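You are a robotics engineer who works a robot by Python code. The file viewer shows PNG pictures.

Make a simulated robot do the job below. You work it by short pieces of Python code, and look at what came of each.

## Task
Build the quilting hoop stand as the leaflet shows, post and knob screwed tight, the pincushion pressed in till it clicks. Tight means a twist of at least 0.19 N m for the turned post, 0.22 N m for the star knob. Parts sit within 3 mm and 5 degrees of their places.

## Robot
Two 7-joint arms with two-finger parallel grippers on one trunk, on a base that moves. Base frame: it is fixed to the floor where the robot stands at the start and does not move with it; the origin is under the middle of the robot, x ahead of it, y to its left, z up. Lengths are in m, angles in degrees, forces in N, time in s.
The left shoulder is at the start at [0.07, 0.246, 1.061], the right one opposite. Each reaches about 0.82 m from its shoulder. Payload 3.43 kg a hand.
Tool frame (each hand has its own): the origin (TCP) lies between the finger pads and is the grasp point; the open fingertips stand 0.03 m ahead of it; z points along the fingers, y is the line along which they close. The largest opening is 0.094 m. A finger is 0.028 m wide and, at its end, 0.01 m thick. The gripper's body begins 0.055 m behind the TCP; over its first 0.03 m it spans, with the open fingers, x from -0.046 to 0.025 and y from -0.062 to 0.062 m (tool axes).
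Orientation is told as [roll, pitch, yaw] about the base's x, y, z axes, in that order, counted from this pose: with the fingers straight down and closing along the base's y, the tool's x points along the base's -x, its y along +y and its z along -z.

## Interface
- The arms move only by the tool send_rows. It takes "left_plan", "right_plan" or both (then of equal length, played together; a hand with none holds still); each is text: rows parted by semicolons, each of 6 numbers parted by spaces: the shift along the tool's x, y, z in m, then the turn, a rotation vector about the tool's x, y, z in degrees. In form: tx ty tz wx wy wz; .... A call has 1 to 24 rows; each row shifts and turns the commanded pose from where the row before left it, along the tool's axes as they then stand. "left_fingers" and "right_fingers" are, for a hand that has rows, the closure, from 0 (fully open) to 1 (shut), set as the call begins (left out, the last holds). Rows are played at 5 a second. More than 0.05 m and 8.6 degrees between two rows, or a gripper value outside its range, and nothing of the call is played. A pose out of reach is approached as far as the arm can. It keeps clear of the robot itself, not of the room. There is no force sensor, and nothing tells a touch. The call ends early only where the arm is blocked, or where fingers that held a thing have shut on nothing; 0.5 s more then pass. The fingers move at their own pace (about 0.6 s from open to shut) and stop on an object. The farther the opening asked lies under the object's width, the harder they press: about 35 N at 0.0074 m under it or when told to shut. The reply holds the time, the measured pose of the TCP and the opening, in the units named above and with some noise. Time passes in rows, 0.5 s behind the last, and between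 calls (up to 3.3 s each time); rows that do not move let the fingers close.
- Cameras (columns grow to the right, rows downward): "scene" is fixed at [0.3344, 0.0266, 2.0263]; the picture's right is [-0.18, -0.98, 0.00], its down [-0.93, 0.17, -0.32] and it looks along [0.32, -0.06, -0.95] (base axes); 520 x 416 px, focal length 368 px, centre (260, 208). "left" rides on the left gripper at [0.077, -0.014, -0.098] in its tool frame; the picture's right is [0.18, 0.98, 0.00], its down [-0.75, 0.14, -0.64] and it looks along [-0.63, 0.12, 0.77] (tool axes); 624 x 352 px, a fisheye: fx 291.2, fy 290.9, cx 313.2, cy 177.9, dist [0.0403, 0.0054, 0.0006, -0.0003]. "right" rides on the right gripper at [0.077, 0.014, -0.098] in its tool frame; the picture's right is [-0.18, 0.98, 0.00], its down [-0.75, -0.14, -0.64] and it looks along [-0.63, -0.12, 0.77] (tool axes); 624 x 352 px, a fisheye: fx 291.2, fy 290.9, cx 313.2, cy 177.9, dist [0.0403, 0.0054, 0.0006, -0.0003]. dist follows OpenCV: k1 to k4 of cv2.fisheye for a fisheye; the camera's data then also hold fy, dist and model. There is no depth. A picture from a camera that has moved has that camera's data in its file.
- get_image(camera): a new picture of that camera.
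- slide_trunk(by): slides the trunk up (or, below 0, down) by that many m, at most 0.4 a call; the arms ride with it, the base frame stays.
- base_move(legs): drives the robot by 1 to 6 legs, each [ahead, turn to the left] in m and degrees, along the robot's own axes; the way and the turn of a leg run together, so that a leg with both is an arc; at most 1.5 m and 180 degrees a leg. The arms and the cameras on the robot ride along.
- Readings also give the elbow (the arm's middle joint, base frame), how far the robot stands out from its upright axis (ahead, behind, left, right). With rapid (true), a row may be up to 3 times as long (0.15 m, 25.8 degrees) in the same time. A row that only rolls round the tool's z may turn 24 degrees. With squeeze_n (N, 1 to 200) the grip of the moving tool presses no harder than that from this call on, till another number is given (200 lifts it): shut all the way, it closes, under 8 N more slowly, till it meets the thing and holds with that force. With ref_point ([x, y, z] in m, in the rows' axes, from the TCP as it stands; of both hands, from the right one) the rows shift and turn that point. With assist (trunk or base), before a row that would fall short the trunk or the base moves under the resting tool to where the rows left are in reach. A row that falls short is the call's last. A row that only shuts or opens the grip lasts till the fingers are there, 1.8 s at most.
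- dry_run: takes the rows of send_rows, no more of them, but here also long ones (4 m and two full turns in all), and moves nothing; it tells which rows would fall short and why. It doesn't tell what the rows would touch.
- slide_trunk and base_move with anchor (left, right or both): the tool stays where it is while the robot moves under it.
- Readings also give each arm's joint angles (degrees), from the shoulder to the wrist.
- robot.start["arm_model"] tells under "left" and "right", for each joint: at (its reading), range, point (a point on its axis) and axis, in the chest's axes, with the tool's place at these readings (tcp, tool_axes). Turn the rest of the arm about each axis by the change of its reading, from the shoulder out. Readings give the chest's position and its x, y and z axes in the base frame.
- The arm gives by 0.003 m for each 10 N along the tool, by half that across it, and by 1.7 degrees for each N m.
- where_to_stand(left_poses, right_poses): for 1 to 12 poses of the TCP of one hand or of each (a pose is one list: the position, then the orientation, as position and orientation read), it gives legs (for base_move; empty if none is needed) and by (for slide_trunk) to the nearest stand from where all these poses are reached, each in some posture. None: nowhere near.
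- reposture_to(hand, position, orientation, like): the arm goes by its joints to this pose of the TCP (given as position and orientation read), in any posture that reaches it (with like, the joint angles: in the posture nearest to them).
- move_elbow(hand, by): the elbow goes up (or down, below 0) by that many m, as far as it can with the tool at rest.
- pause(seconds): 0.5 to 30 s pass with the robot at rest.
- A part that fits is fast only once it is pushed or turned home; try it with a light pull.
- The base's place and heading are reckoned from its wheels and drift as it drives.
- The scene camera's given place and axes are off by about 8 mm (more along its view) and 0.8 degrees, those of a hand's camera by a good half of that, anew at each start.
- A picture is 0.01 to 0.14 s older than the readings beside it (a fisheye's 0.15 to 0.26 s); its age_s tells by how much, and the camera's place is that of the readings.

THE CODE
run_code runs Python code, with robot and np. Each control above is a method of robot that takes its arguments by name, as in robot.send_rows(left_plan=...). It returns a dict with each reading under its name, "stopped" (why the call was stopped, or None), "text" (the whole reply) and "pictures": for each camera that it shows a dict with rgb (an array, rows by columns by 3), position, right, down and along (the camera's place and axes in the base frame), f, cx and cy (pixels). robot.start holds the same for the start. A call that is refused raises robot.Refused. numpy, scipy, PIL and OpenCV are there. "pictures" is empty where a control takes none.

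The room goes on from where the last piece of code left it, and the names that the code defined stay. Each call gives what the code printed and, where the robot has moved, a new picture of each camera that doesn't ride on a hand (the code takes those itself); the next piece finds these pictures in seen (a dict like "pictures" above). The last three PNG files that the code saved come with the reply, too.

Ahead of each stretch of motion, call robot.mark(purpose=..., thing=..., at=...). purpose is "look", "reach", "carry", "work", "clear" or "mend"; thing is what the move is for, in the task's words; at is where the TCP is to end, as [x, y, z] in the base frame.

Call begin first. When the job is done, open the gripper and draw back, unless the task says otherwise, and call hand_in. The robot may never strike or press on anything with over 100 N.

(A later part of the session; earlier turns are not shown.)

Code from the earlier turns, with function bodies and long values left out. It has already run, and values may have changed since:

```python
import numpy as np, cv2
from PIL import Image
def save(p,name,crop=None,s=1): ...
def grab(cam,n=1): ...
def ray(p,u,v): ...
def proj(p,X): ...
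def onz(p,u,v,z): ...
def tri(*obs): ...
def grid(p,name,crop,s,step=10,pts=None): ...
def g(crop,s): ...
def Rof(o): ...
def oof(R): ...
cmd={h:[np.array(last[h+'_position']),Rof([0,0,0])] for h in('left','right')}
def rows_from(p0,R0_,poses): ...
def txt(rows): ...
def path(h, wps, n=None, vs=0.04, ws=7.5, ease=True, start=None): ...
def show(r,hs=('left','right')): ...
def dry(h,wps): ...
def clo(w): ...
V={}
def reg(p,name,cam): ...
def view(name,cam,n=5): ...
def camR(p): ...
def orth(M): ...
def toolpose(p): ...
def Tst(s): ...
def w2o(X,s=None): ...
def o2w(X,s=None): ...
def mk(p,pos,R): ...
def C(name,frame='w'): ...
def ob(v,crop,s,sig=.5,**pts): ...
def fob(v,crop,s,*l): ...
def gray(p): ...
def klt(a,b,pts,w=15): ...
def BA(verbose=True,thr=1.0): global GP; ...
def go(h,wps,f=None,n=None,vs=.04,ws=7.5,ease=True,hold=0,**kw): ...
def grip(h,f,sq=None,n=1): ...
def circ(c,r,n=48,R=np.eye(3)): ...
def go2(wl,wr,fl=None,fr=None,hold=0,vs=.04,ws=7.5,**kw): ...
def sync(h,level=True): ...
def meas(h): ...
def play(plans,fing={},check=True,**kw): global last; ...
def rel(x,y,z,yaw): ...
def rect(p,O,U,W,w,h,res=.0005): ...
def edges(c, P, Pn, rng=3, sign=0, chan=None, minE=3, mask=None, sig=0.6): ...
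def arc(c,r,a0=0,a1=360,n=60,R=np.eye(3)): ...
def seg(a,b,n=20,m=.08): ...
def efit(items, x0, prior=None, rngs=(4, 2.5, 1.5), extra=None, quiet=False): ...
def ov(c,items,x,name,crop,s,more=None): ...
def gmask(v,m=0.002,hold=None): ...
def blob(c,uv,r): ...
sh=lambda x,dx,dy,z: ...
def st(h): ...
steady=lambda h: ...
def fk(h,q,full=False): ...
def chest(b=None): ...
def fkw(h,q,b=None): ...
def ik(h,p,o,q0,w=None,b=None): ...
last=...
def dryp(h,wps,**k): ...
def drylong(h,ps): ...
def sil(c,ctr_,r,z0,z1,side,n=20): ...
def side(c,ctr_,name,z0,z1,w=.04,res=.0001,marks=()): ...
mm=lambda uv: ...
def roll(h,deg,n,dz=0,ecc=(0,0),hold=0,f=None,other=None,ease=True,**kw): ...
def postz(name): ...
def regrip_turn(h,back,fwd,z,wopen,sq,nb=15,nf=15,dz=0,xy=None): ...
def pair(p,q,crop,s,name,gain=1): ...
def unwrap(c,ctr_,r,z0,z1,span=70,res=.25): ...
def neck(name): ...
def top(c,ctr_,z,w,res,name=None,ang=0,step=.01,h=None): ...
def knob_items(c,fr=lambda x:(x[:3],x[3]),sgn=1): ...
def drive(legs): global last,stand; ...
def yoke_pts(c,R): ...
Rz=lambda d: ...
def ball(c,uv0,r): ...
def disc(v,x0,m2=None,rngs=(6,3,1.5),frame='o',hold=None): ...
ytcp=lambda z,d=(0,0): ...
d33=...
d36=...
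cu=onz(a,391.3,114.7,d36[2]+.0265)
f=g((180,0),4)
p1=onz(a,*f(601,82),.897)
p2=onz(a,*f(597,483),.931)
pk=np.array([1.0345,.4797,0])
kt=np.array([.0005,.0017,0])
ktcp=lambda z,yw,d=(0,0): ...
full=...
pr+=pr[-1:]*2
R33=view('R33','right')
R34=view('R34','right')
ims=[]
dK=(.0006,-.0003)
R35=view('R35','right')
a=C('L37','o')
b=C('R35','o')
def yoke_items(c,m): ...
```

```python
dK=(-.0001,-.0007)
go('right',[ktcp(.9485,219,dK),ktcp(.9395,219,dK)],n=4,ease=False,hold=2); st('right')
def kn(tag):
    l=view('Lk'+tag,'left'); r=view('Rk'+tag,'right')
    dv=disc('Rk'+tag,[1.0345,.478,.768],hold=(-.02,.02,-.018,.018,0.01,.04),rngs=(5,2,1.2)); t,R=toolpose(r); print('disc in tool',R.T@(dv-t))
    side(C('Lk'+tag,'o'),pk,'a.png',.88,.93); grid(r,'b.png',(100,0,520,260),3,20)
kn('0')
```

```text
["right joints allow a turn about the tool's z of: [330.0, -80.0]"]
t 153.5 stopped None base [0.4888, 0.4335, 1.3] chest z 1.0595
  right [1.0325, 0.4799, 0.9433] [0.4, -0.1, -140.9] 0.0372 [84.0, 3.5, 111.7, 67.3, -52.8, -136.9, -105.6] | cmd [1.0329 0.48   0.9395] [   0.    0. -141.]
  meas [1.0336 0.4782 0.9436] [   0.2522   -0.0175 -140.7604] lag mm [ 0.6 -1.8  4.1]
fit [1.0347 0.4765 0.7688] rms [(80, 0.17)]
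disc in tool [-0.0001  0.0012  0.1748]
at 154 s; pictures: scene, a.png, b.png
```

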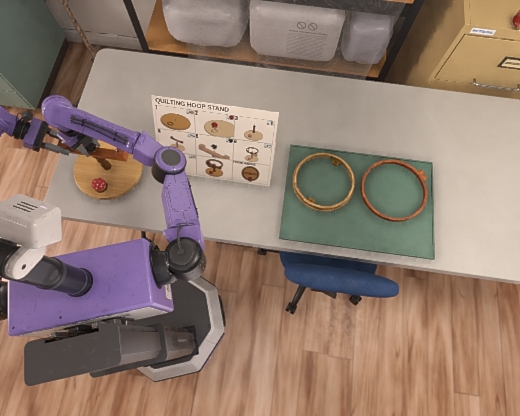

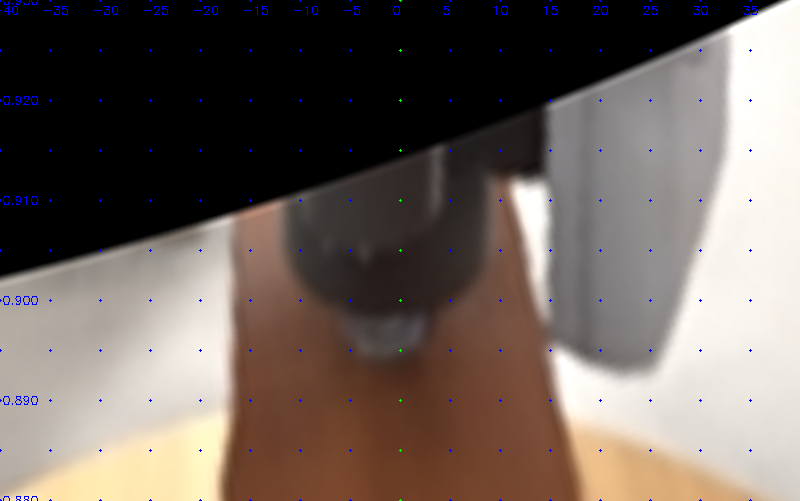

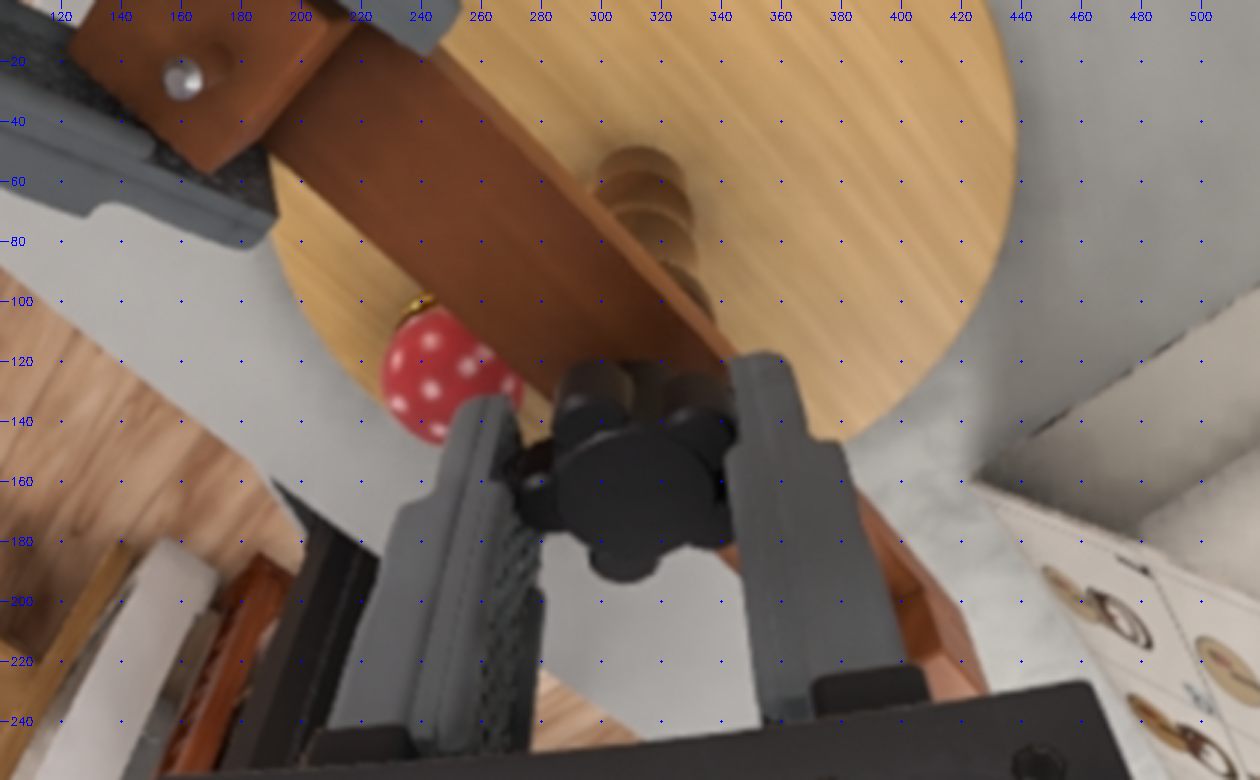

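```python
robot.mark(purpose='work',thing='star knob',at=[1.0345,.48,.936])
ek=np.array([-.0003,.0013,0])
def rollref(h,degs,ref,dz=0,f=None,**kw):
    global last
    rows=[[0,0,(dz if i==0 else 0),0,0,d] for i,d in enumerate(degs)]
    args={h+'_plan':txt(rows)}
    t=robot.dry_run(**args)['text']
    if 'every row is in reach' not in t: raise RuntimeError(t)
    if f is not None: args[h+'_fingers']=f
    r=robot.send_rows(ref_point=[float(v) for v in ref],**args,**kw); last=r
    p,R=cmd[h]; c=p+R@ref+R[:,2]*dz; Q=R@Rz(sum(degs)); cmd[h]=[c-Q@ref,Q]
    show(r,[h])
    if r['stopped'] or 'out of reach' in r['text']: print(r['text']); raise RuntimeError('ended early')
def prof(deg,n):
    w=np.ones(n); w[0]=w[-1]=.55; return list(deg*w/w.sum())
rollref('right',prof(288,13)+[0],ek); st('right'); st('left'); kn('1')
```

```text
t 156.7 stopped None base [0.4888, 0.4335, 1.3] chest z 1.06
  right [1.0348, 0.4753, 0.9371] [0.2, -0.3, -69.0] 0.0372 [121.8, -0.4, 54.3, 68.4, -20.0, -88.3, 148.4] | cmd [1.0322 0.4786 0.9395] [  0.   0. -69.]
  meas [1.0353 0.4757 0.9365] [  0.213   -0.1567 -68.9716] lag mm [ 3.1 -2.9 -3. ]
  meas [1.0732 0.5734 0.915 ] [ 0.3222 56.9615 70.3997] lag mm [ 2.1 -1.3 -0.5]
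fit [1.0363 0.4767 0.7679] rms [(85, 0.12)]
disc in tool [0.001  0.0006 0.1686]
at 157 s; pictures: scene, a.png, b.png
```

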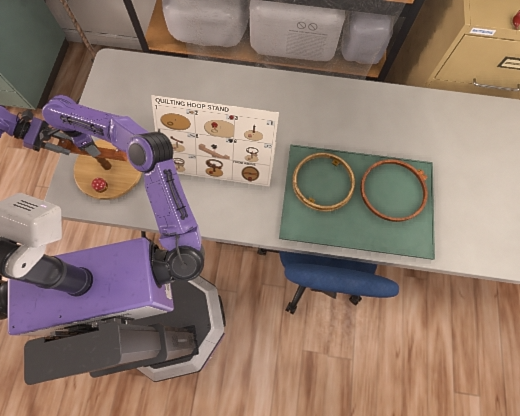

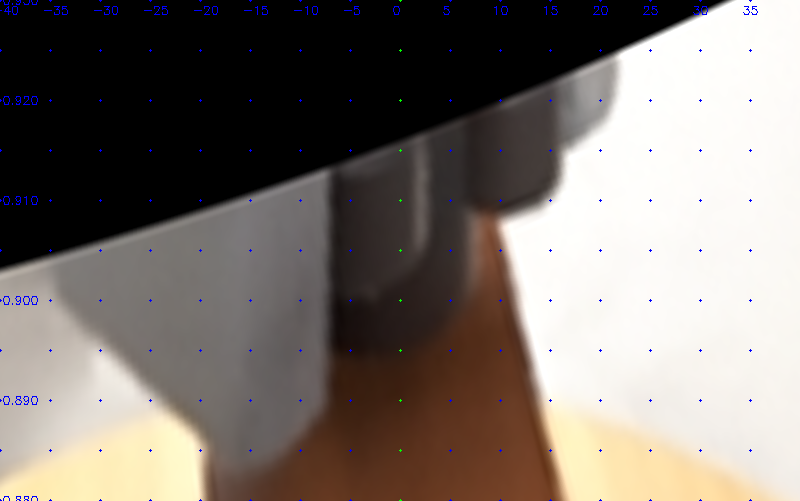

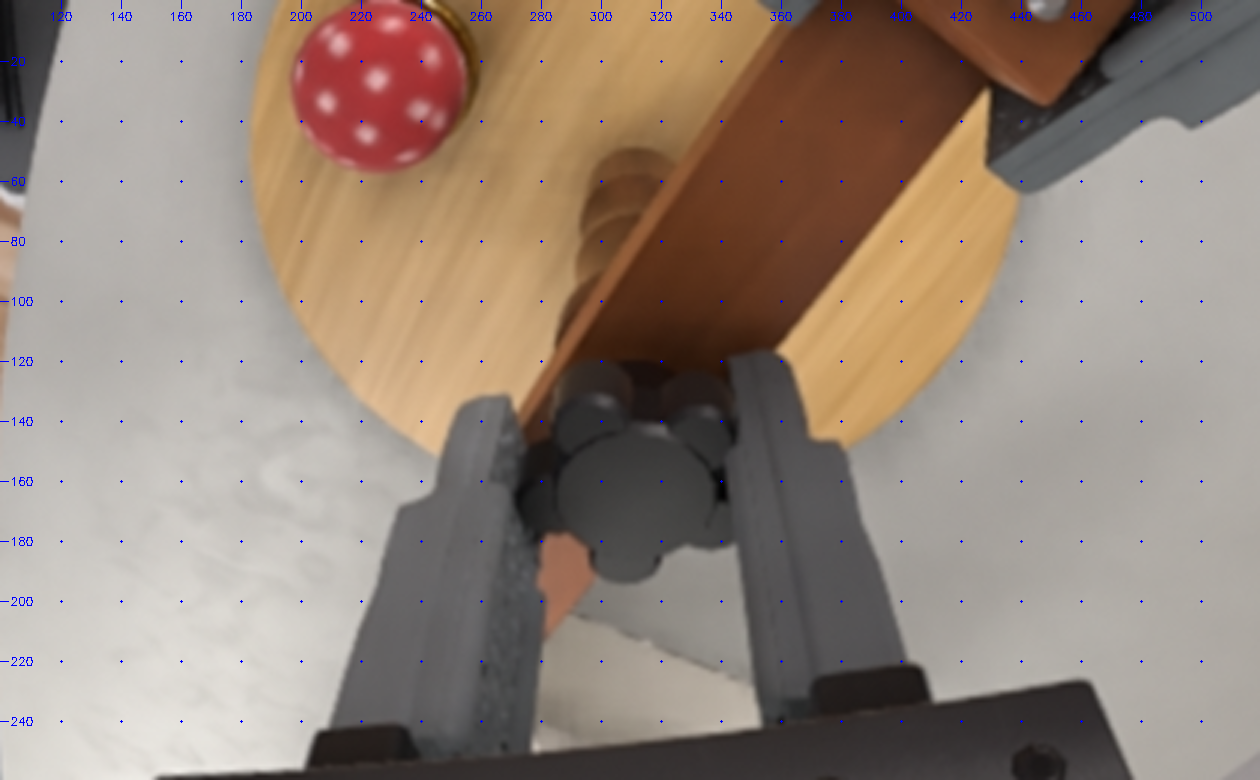

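```python
ims=[cv2.resize(np.clip(V[v]['rgb'][0:45,290:370]*1.7,0,255).astype(np.uint8),None,fx=8,fy=8,interpolation=cv2.INTER_CUBIC) for v in('L36','L37','Lk0','Lk1')]
Image.fromarray(np.vstack([np.hstack(ims[:2]),np.hstack(ims[2:])])).save('a.png')
q=np.array([[328,120],[396,111],[391,97],[250,27]],float)
for v in('L37','Lk0','Lk1'): print(v,(klt(V['L36'],V[v],q)-q).ravel())
```

```text
L37 [   8.894  -152.4846    0.2829   -0.1643    0.2903   -0.489     0.0305
   -0.1651]
Lk0 [  -1.3004 -159.9683   -0.2357    0.0345   -0.2328   -0.4789   -1.1533
    0.0678]
Lk1 [ 25.242  -16.0894   0.4697  -0.5055   0.3921  -0.1183   1.8033  -1.3836]
at 157 s; pictures: a.png
```

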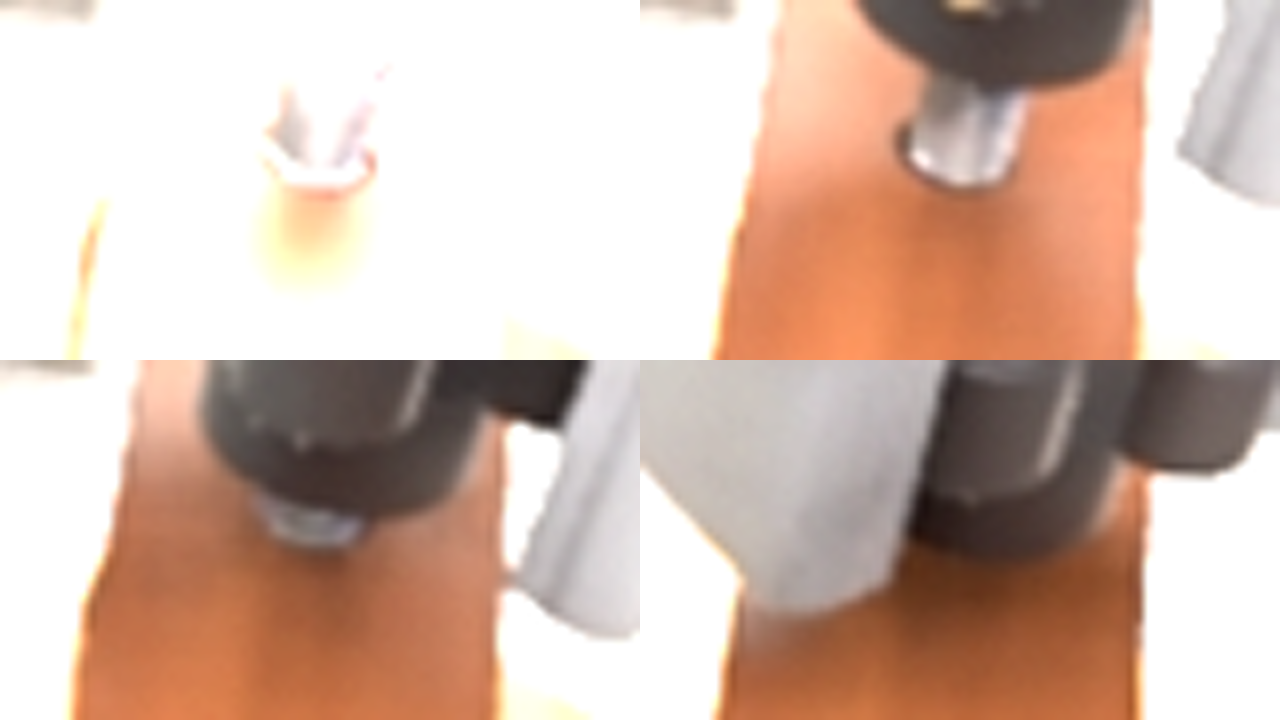

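```python
def rollref(h,degs,ref,first=(0,0,0),f=None,**kw):
    global last
    rows=[[*(first if i==0 else (0,0,0)),0,0,d] for i,d in enumerate(degs)]
    args={h+'_plan':txt(rows)}
    t=robot.dry_run(**args)['text']
    if 'every row is in reach' not in t: raise RuntimeError(t)
    if f is not None: args[h+'_fingers']=f
    r=robot.send_rows(ref_point=[float(v) for v in ref],**args,**kw); last=r
    p,R=cmd[h]; c=p+R@ref+R@np.array(first); Q=R@Rz(sum(degs)); cmd[h]=[c-Q@ref,Q]
    show(r,[h])
    if r['stopped'] or 'out of reach' in r['text']: print(r['text']); raise RuntimeError('ended early')
rollref('right',[0,0,0]+prof(-288,13)+[0],ek,f=clo(.054)); st('right'); kn('2')
def ktop(v,name='c.png',d=.0145):
    t,R=toolpose(V[v]); Image.fromarray(np.clip(top(C(v,'o'),t+R@[0,0,d],t[2]-d,.03,.0001,ang=oof(R)[2],step=.005)*1.6,0,255).astype(np.uint8)).save(name)
ktop('Rk2')
```

```text
t 161.0 stopped None base [0.4888, 0.4335, 1.3] chest z 1.0606
  right [1.0333, 0.4802, 0.9394] [-0.3, -0.2, -140.8] 0.0541 [83.4, 3.6, 112.0, 67.4, -53.2, -136.6, -105.9] | cmd [1.0329 0.48   0.9395] [   0.    0. -141.]
  meas [1.0335 0.4775 0.939 ] [  -0.1676   -0.2296 -140.6744] lag mm [ 0.5 -2.5 -0.5]
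fit [1.0333 0.4752 0.7685] rms [(73, 0.24)]
disc in tool [-0.0009  0.0022  0.1704]
at 161 s; pictures: scene, a.png, b.png, c.png
```

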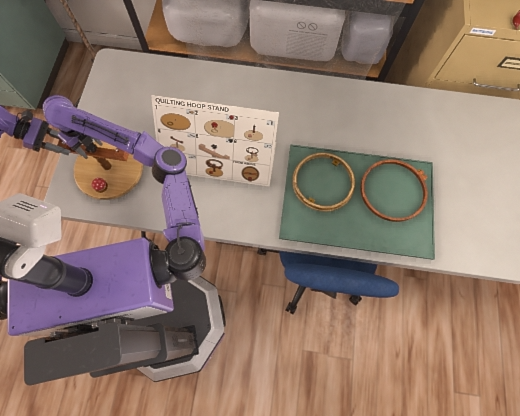

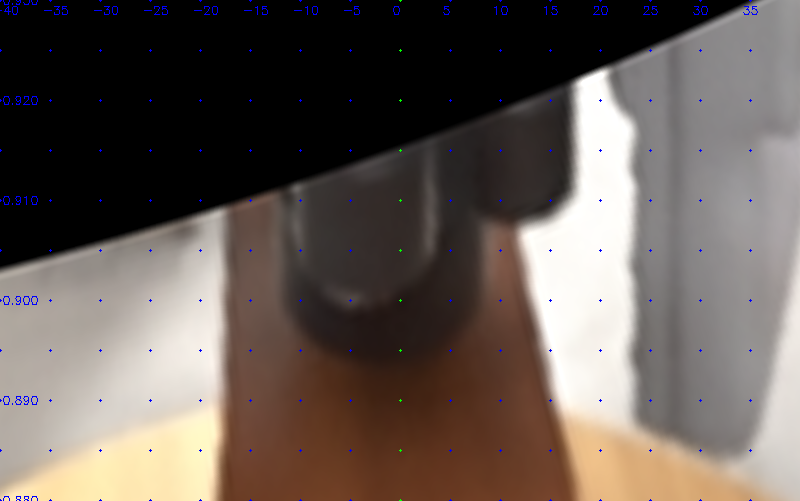

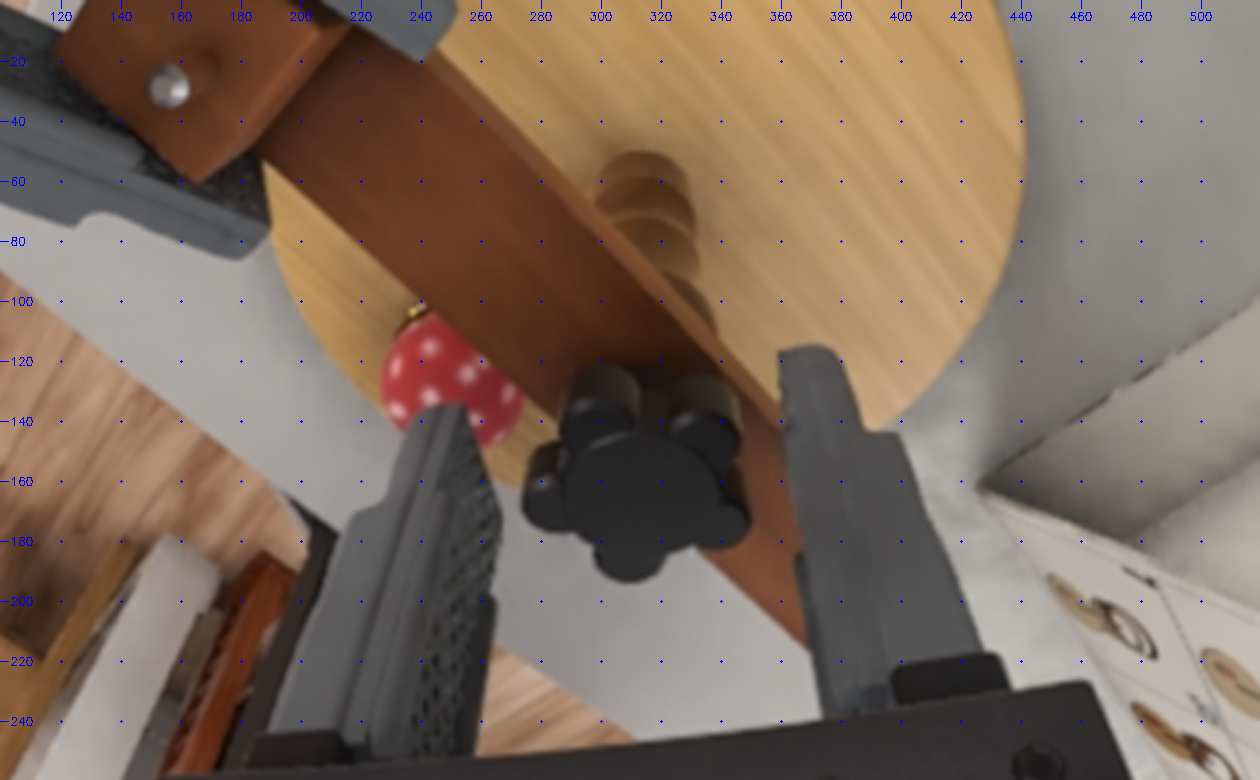

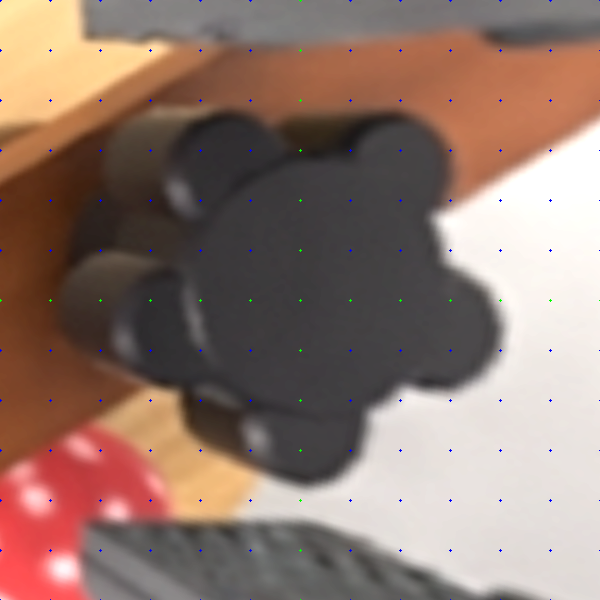

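```python
def lobez(v):
    a=C(v,'o'); d=pk-a['position']; d[2]=0; d/=np.linalg.norm(d); u=np.array([d[1],-d[0],0])
    im=rect(a,np.array([*pk[:2],.918])+.0125*u,u,np.array([0,0,-1.]),.002,.025,.0001)[...,2].mean(1)
    return .918-.0001*np.argmax(im>140)
grip('right',1,20); rollref('right',[8]+prof(280,13),ek,first=(0,0,.0007)); st('right')
rollref('right',[0,0,0]+prof(-288,13),ek,f=clo(.054),first=(-.0003,.0003,0)); kn('3')
print([round(lobez(v),4) for v in('Lk0','Lk2','Lk3')])
ktop('Rk3')
```

```text
["right joints allow a turn about the tool's z of: [330.0, -80.0]"]
t 162.4 stopped None base [0.4888, 0.4335, 1.3] chest z 1.0607
  right [1.0329, 0.4791, 0.9384] [0.0, 0.1, -140.9] 0.0374 [83.4, 4.0, 111.9, 68.0, -53.4, -136.3, -105.9] | cmd [1.0329 0.48   0.9395] [   0.    0. -141.]
t 165.7 stopped None base [0.4888, 0.4335, 1.3] chest z 1.06
  right [1.0338, 0.4776, 0.937] [0.1, -0.2, -69.4] 0.0373 [121.9, -0.6, 54.3, 68.2, -19.6, -88.6, 148.7] | cmd [1.0322 0.4786 0.9388] [  0.   0. -69.]
  meas [1.0342 0.4768 0.9385] [  0.1375  -0.137  -69.1873] lag mm [ 2.  -1.8 -0.3]
t 169.8 stopped None base [0.4888, 0.4335, 1.3] chest z 1.0574
  right [1.0333, 0.4802, 0.938] [0.2, -0.3, -140.9] 0.0544 [84.5, 3.8, 110.6, 67.2, -52.6, -135.6, -106.5] | cmd [1.0333 0.4798 0.9388] [   0.    0. -141.]
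fit [1.0338 0.4765 0.7691] rms [(77, 0.26)]
disc in tool [-0.0005  0.0009  0.1697]
[np.float64(0.9118), np.float64(0.9078), np.float64(0.9068)]
at 170 s; pictures: scene, a.png, b.png, c.png
```

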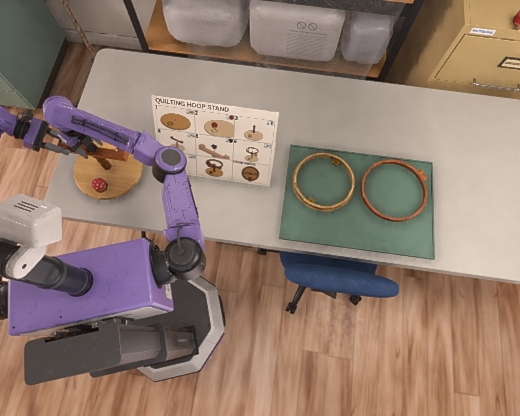

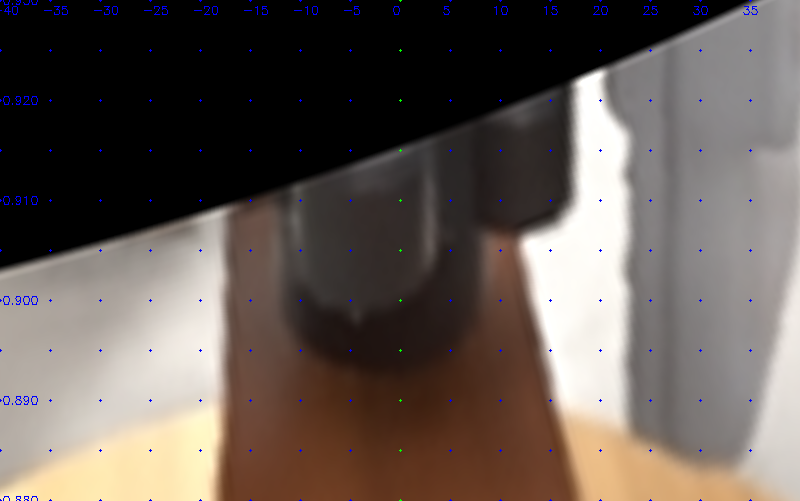

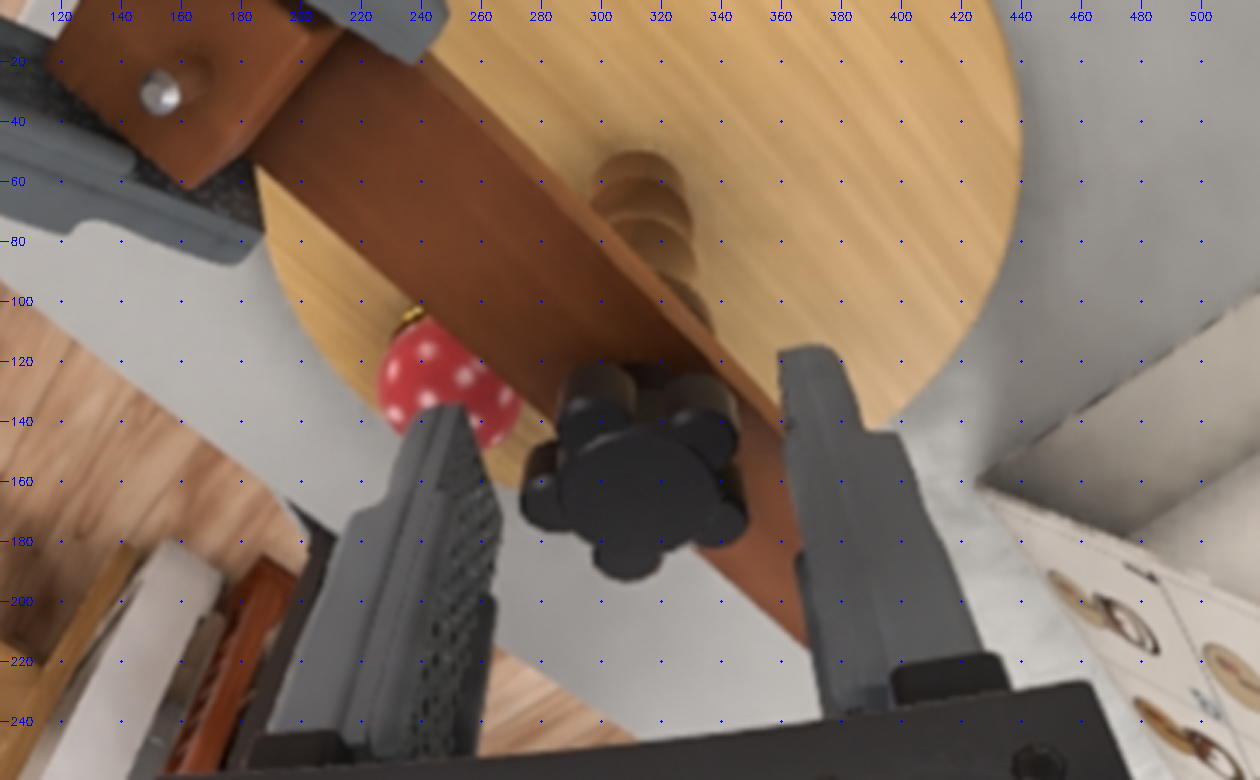

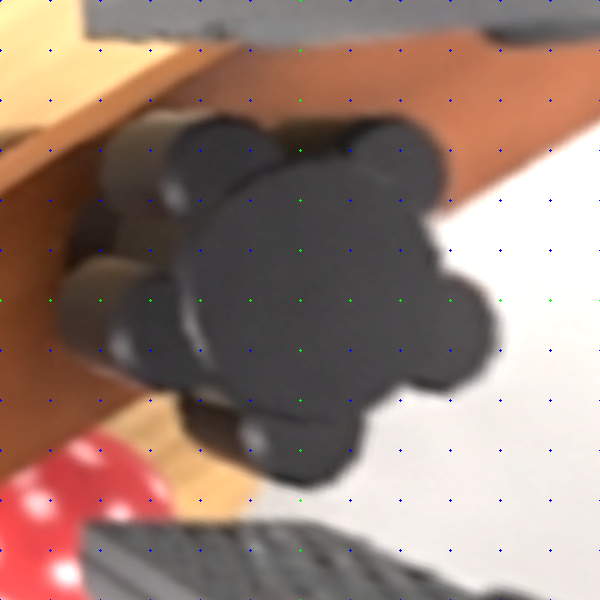

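```python
def kphase(v,ref='Rk3'):
    def pol(v):
        t,R=toolpose(V[v]); im=top(C(v,'o'),t+R@[-.0003,.001,.0145],t[2]-.0145,.025,.0002,ang=oof(R)[2],step=0).astype(float)
        m=((im.max(2)<75)&(im[...,0]<im[...,2]*1.25+4)).astype(np.float32)
        return cv2.warpPolar(m,(125,360),(125,125),125,cv2.WARP_POLAR_LINEAR)[:,75:97].mean(1)
    a_,b_=pol(ref),pol(v); idx=np.r_[0:110,290:360]
    e=[((np.roll(b_,-k)-a_)[idx]**2).mean() for k in range(-36,37)]; return int(np.argmin(e))-36,round(min(e),3)
zs=[lobez('Lk3')]; kk=3
def stroke():
    global kk
    kk+=1
    grip('right',1,8); rollref('right',[8]+prof(280,13),ek,first=(0,0,.001)); st('right')
    view('Re%d'%kk,'right'); op=last['right_opening']; ph=kphase('Re%d'%kk,'Rk1'); print('end phase',ph,op)
    if abs(ph[0])>3 or op>.0383: return False
    rollref('right',[0,0,0]+prof(-288,13),ek,f=clo(.054)); kn(str(kk)); zs.append(lobez('Lk%d'%kk)); print(np.round(zs,4),kphase('Rk%d'%kk)); ktop('Rk%d'%kk)
    return zs[-2]-zs[-1]>.0006
if stroke(): print(stroke())
```

```text
["right joints allow a turn about the tool's z of: [330.0, -80.0]"]
t 171.4 stopped None base [0.4888, 0.4335, 1.3] chest z 1.0611
  right [1.0329, 0.4799, 0.9377] [0.2, -0.3, -140.9] 0.0378 [83.3, 3.6, 112.0, 67.4, -53.3, -137.0, -105.7] | cmd [1.0333 0.4798 0.9388] [   0.    0. -141.]
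t 174.8 stopped None base [0.4888, 0.4335, 1.3] chest z 1.0609
  right [1.0333, 0.4783, 0.9354] [0.3, 0.1, -69.6] 0.0378 [121.6, -0.4, 54.3, 68.6, -20.1, -87.8, 148.6] | cmd [1.0326 0.4784 0.9378] [  0.   0. -69.]
  meas [1.0345 0.4776 0.9358] [  0.2387   0.0753 -69.3618] lag mm [ 1.9 -0.9 -2. ]
end phase (-3, np.float32(0.034)) 0.0378
t 178.9 stopped None base [0.4888, 0.4335, 1.3] chest z 1.0604
  right [1.0336, 0.4798, 0.9359] [0.1, -0.3, -141.0] 0.0538 [82.9, 3.7, 112.3, 67.7, -53.6, -137.2, -105.4] | cmd [1.0333 0.4798 0.9378] [   0.    0. -141.]
fit [1.0327 0.4781 0.7696] rms [(76, 0.15)]
disc in tool [0.0008 0.0007 0.1678]
[0.9068 0.9059] (0, np.float32(0.011))
["right joints allow a turn about the tool's z of: [330.0, -80.0]"]
t 180.5 stopped None base [0.4888, 0.4335, 1.3] chest z 1.0605
  right [1.0338, 0.48, 0.9362] [0.1, -0.4, -141.0] 0.0377 [83.1, 3.5, 112.2, 67.4, -53.5, -137.1, -105.5] | cmd [1.0333 0.4798 0.9378] [   0.    0. -141.]
t 184.1 stopped None base [0.4888, 0.4335, 1.3] chest z 1.0601
  right [1.0331, 0.4776, 0.9348] [0.0, -0.1, -69.5] 0.0377 [121.7, -0.8, 54.0, 68.2, -19.7, -88.2, 148.7] | cmd [1.0326 0.4784 0.9368] [  0.   0. -69.]
  meas [1.0349 0.4772 0.9351] [  0.1054  -0.218  -69.3421] lag mm [ 2.3 -1.2 -1.7]
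end phase (-3, np.float32(0.026)) 0.0377
t 188.2 stopped None base [0.4888, 0.4335, 1.3] chest z 1.0611
  right [1.0337, 0.4796, 0.9365] [0.0, -0.3, -141.1] 0.0536 [83.2, 3.5, 111.6, 67.2, -53.7, -136.2, -106.0] | cmd [1.0333 0.4798 0.9368] [   0.    0. -141.]
fit [1.0339 0.4758 0.7691] rms [(75, 0.13)]
disc in tool [-0.0003  0.0017  0.1668]
[0.9068 0.9059 0.905 ] (-3, np.float32(0.021))
True
at 188 s; pictures: scene, a.png, b.png, c.png
```

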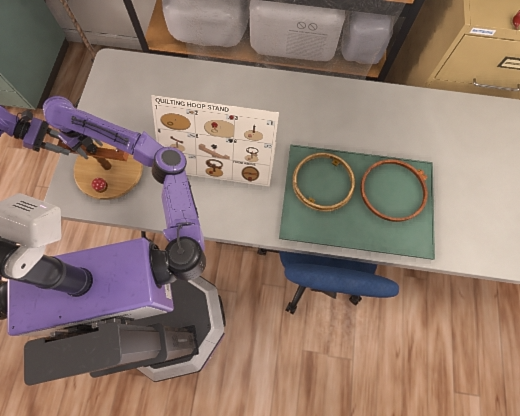

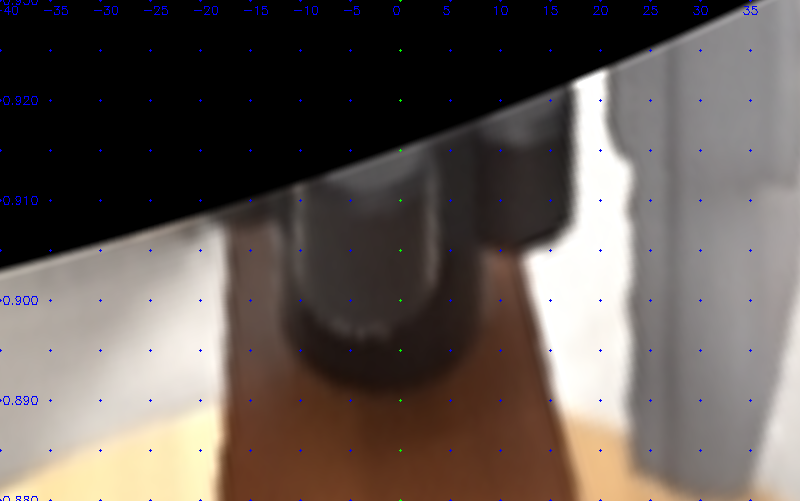

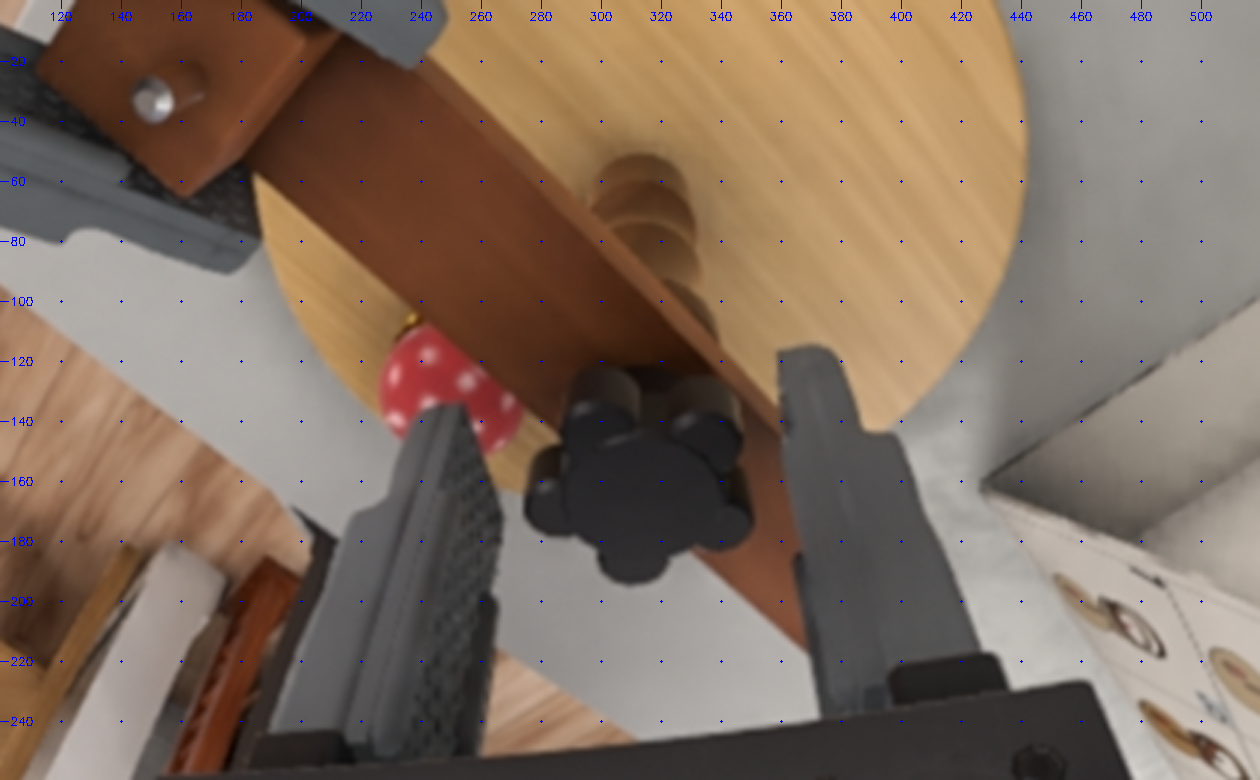

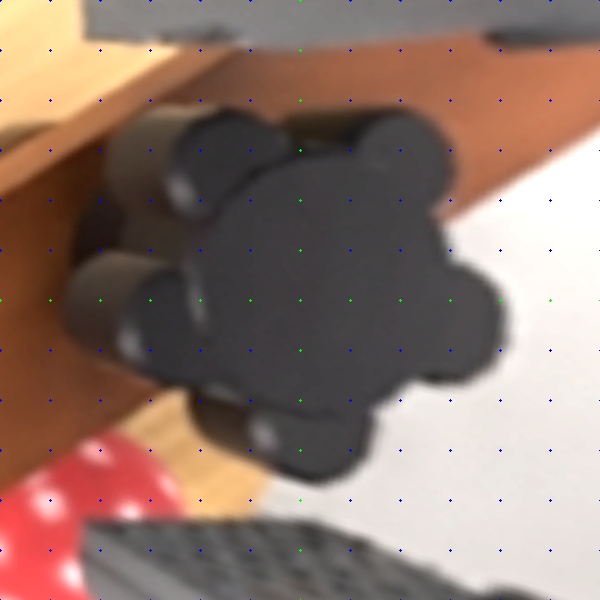

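```python
def stroke():
    global kk
    kk+=1
    grip('right',1,8); rollref('right',[8]+prof(280,13)+[0],ek,first=(0,0,.0008)); st('right')
    view('Re%d'%kk,'right'); view('Le%d'%kk,'left'); op=last['right_opening']; ph=kphase('Re%d'%kk,'Re5'); print('end phase',ph,op)
    side(C('Le%d'%kk,'o'),pk,'a.png',.88,.93); pair(V['Re5'],V['Re%d'%kk],(180,0,480,230),2.2,'b.png',1.3)
    return abs(ph[0])<=3 and op<.0383
def wind():
    rollref('right',[0,0,0]+prof(-288,13),ek,f=clo(.054)); kn(str(kk)); zs.append(lobez('Lk%d'%kk)); print(np.round(zs,4),kphase('Rk%d'%kk)); ktop('Rk%d'%kk)
print(stroke())
```

```text
["right joints allow a turn about the tool's z of: [330.0, -80.0]"]
t 189.5 stopped None base [0.4888, 0.4335, 1.3] chest z 1.0611
  right [1.0333, 0.479, 0.935] [0.0, -0.3, -141.2] 0.0379 [83.3, 3.7, 111.5, 67.4, -53.7, -136.1, -106.0] | cmd [1.0333 0.4798 0.9368] [   0.    0. -141.]
t 193.4 stopped None base [0.4888, 0.4335, 1.3] chest z 1.0611
  right [1.0343, 0.4774, 0.9357] [0.0, 0.0, -69.0] 0.0379 [120.8, -0.3, 55.1, 68.2, -20.9, -88.6, 148.9] | cmd [1.0326 0.4784 0.936 ] [  0.   0. -69.]
  meas [1.0353 0.4783 0.9329] [  0.078   -0.0163 -68.9262] lag mm [ 2.7 -0.1 -3.1]
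end phase (1, np.float32(0.004)) 0.0379
True
at 193 s; pictures: scene, a.png, b.png
```

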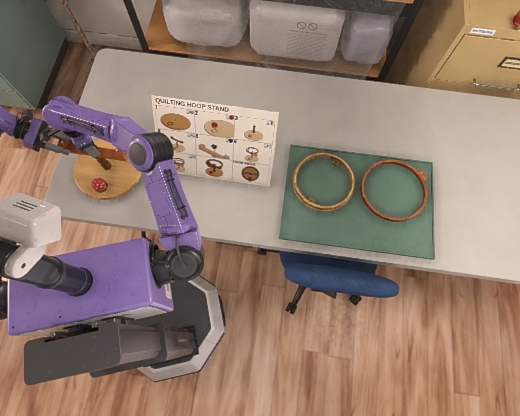

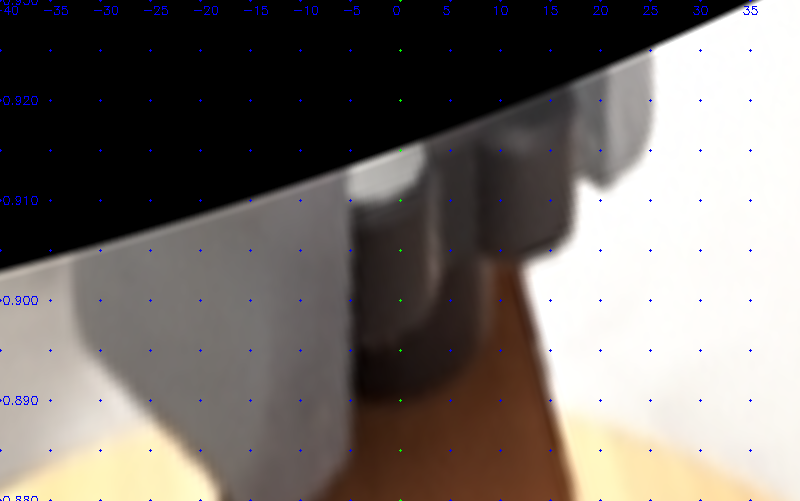

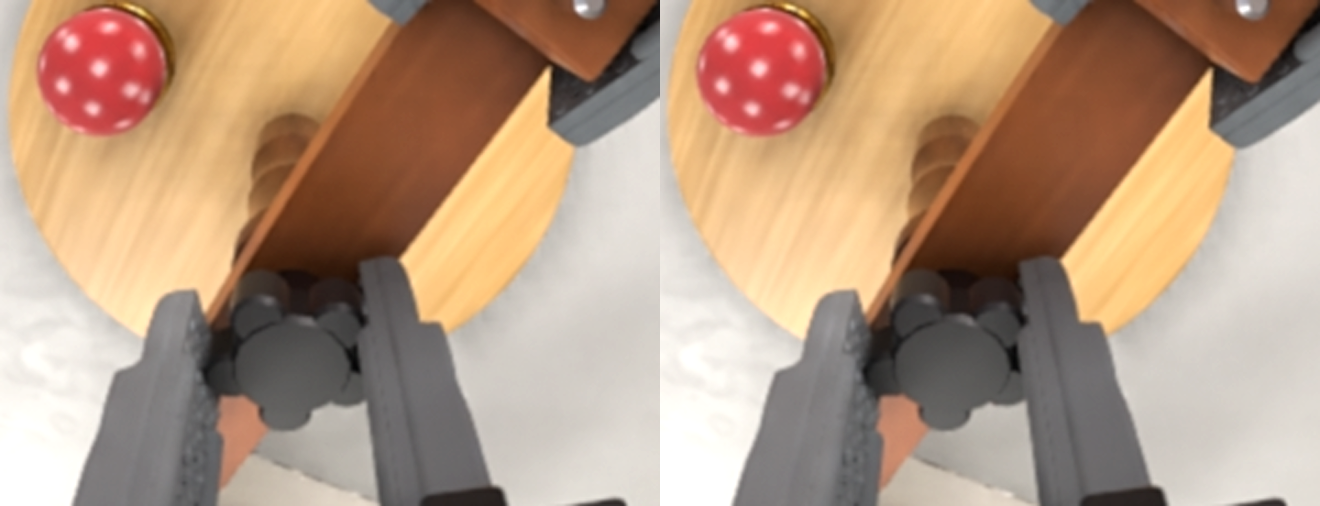

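```python
wind()
def part(deg,n,tag,dz=0,ref=None):
    rollref('right',([8]+prof(deg-8,n) if dz else prof(deg,n))+[0],ek,first=(0,0,dz)); t,o=st('right')
    view('Rp'+tag,'right'); view('Lp'+tag,'left'); op=last['right_opening']; ph=kphase('Rp'+tag,'Re5'); print('phase',ph,op,'yaw lag',round((o[2]-oof(cmd['right'][1])[2]+180)%360-180,2),'lobez',lobez('Lp'+tag))
    q=np.array([[396,111],[391,97]],float); print('cushion shift px',(klt(V['Lk2'],V['Lp'+tag],q)-q).ravel())
    side(C('Lp'+tag,'o'),pk,'a.png',.88,.93); pair(V['Re5'],V['Rp'+tag],(180,0,480,230),2.2,'b.png',1.3)
    return abs(ph[0])<=4 and op<.0383
grip('right',1,8)
if part(144,7,'7a',.0006): print(part(144,7,'7b'))
```

```text
t 198.0 stopped None base [0.4888, 0.4335, 1.3] chest z 1.0636
  right [1.0331, 0.4799, 0.937] [-0.1, -0.3, -141.2] 0.0538 [82.8, 3.9, 111.9, 68.0, -53.9, -136.2, -105.8] | cmd [1.0333 0.4798 0.936 ] [   0.    0. -141.]
fit [1.0338 0.4765 0.7678] rms [(77, 0.16)]
disc in tool [0.0007 0.0021 0.1675]
[0.9068 0.9059 0.905  0.9039] (-1, np.float32(0.077))
["right joints allow a turn about the tool's z of: [330.0, -80.0]"]
t 199.6 stopped None base [0.4888, 0.4335, 1.3] chest z 1.0636
  right [1.033, 0.4786, 0.9348] [0.0, -0.3, -141.3] 0.0379 [82.8, 3.9, 111.8, 67.9, -54.0, -136.1, -105.9] | cmd [1.0333 0.4798 0.936 ] [   0.    0. -141.]
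t 202.0 stopped None base [0.4888, 0.4335, 1.3] chest z 1.0596
  right [1.0333, 0.4768, 0.9342] [0.2, 0.0, 74.7] 0.0382 [101.3, 6.8, 84.8, 67.8, -42.1, -110.7, 23.1] | cmd [1.0351 0.478  0.9354] [ 0.  0. 75.]
  meas [1.0332 0.4765 0.9338] [ 0.3039  0.0694 74.8327] lag mm [-1.9 -1.5 -1.6]
phase (-35, np.float32(0.208)) 0.0382 yaw lag -0.17 lobez 0.918
cushion shift px [ 0.1815 -0.5778  0.176  -0.7332]
at 202 s; pictures: scene, c.png, a.png, b.png
```

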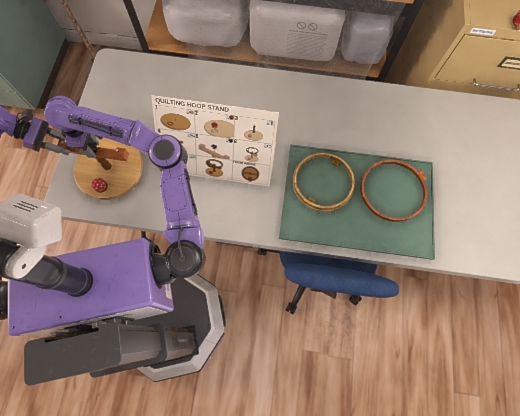

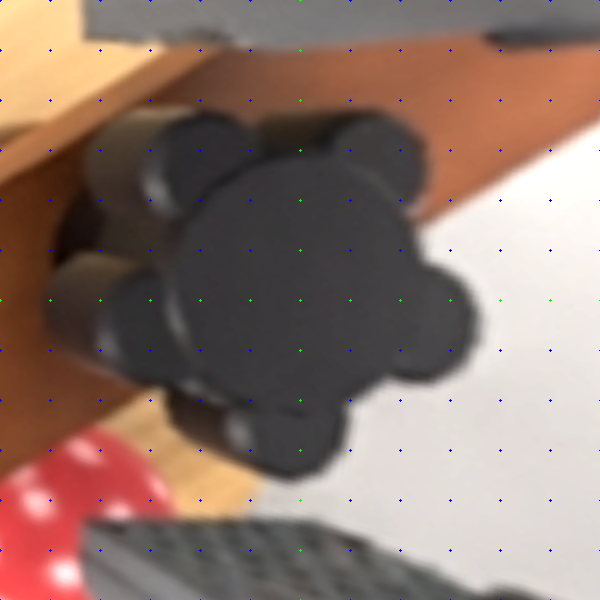

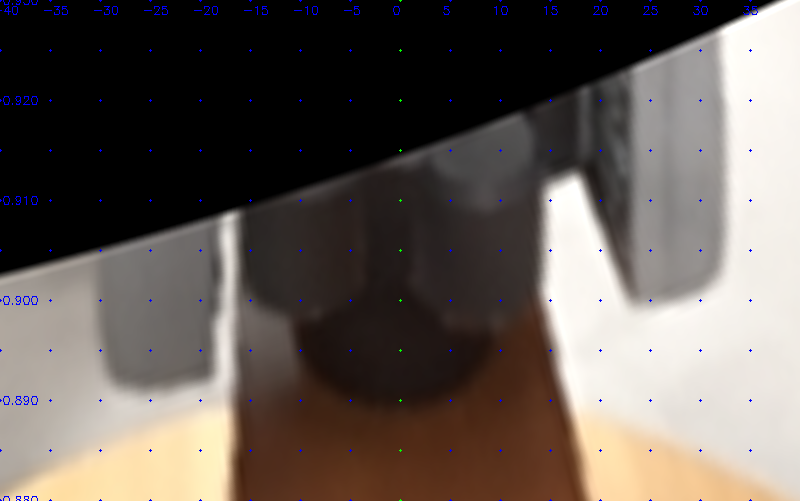

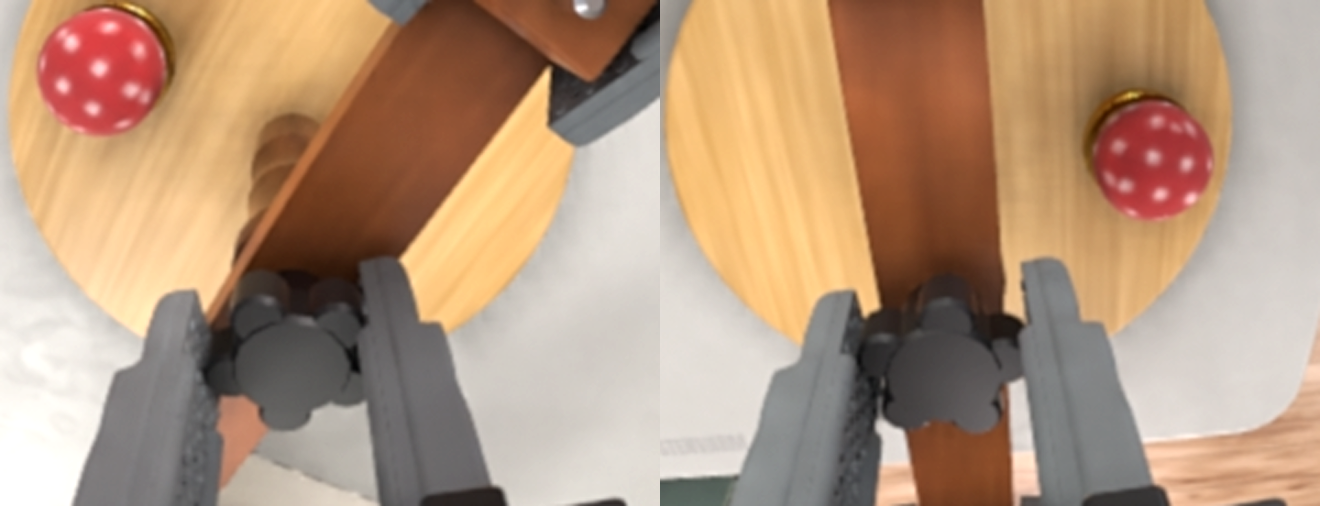

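```python
ek=np.array([0,-.0013,0])
rollref('right',[0,0,0],ek,first=(0,0,.0025),f=1,squeeze_n=24); t0,o0=st('right')
view('Rt0','right',8); view('Lt0','left',8)
rollref('right',[4,4,4,0,0],ek); t1,o1=st('right'); print('hand turned',o0[2]-o1[2])
view('Rt1','right',8); view('Lt1','left',8)
def kn2(vs):
    ims=[]
    for v in vs:
        t,R=toolpose(V[v]); ims.append(np.clip(top(C(v,'o'),t+R@[0,0,.0145],t[2]-.0145,.03,.0001,ang=70.3,step=.005)*1.6,0,255).astype(np.uint8))
    Image.fromarray(np.hstack(ims)).save('a.png')
kn2(['Rt0','Rt1'])
q=np.array([[396,111],[391,97]],float)
for v in('Lt0','Lt1'): print('cushion shift px',(klt(V['Lk2'],V[v],q)-q).ravel())
pair(V['Lt0'],V['Lt1'],(270,0,430,200),4,'b.png',1.2)
```

```text
t 202.7 stopped None base [0.4888, 0.4335, 1.3] chest z 1.0597
  right [1.0331, 0.4769, 0.9342] [0.2, 0.1, 74.5] 0.0379 [101.3, 6.8, 84.7, 67.8, -42.1, -110.6, 23.2] | cmd [1.0351 0.478  0.9329] [ 0.  0. 75.]
  meas [1.0341 0.4761 0.9348] [ 0.1167  0.0846 74.5872] lag mm [-1.  -1.9  1.9]
t 203.9 stopped None base [0.4888, 0.4335, 1.3] chest z 1.0596
  right [1.033, 0.4772, 0.9342] [0.3, 0.1, 63.3] 0.0379 [103.4, 6.5, 81.7, 67.7, -40.3, -108.1, 32.8] | cmd [1.0352 0.4783 0.9329] [ 0.  0. 63.]
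  meas [1.033  0.4775 0.9347] [ 0.3147  0.1218 63.4027] lag mm [-2.2 -0.7  1.8]
hand turned 11.18442273985059
cushion shift px [ 0.1436 -0.6731  0.1087 -0.5976]
cushion shift px [ 0.1936 -0.6313  0.1841 -0.6723]
at 204 s; pictures: scene, a.png, b.png
```

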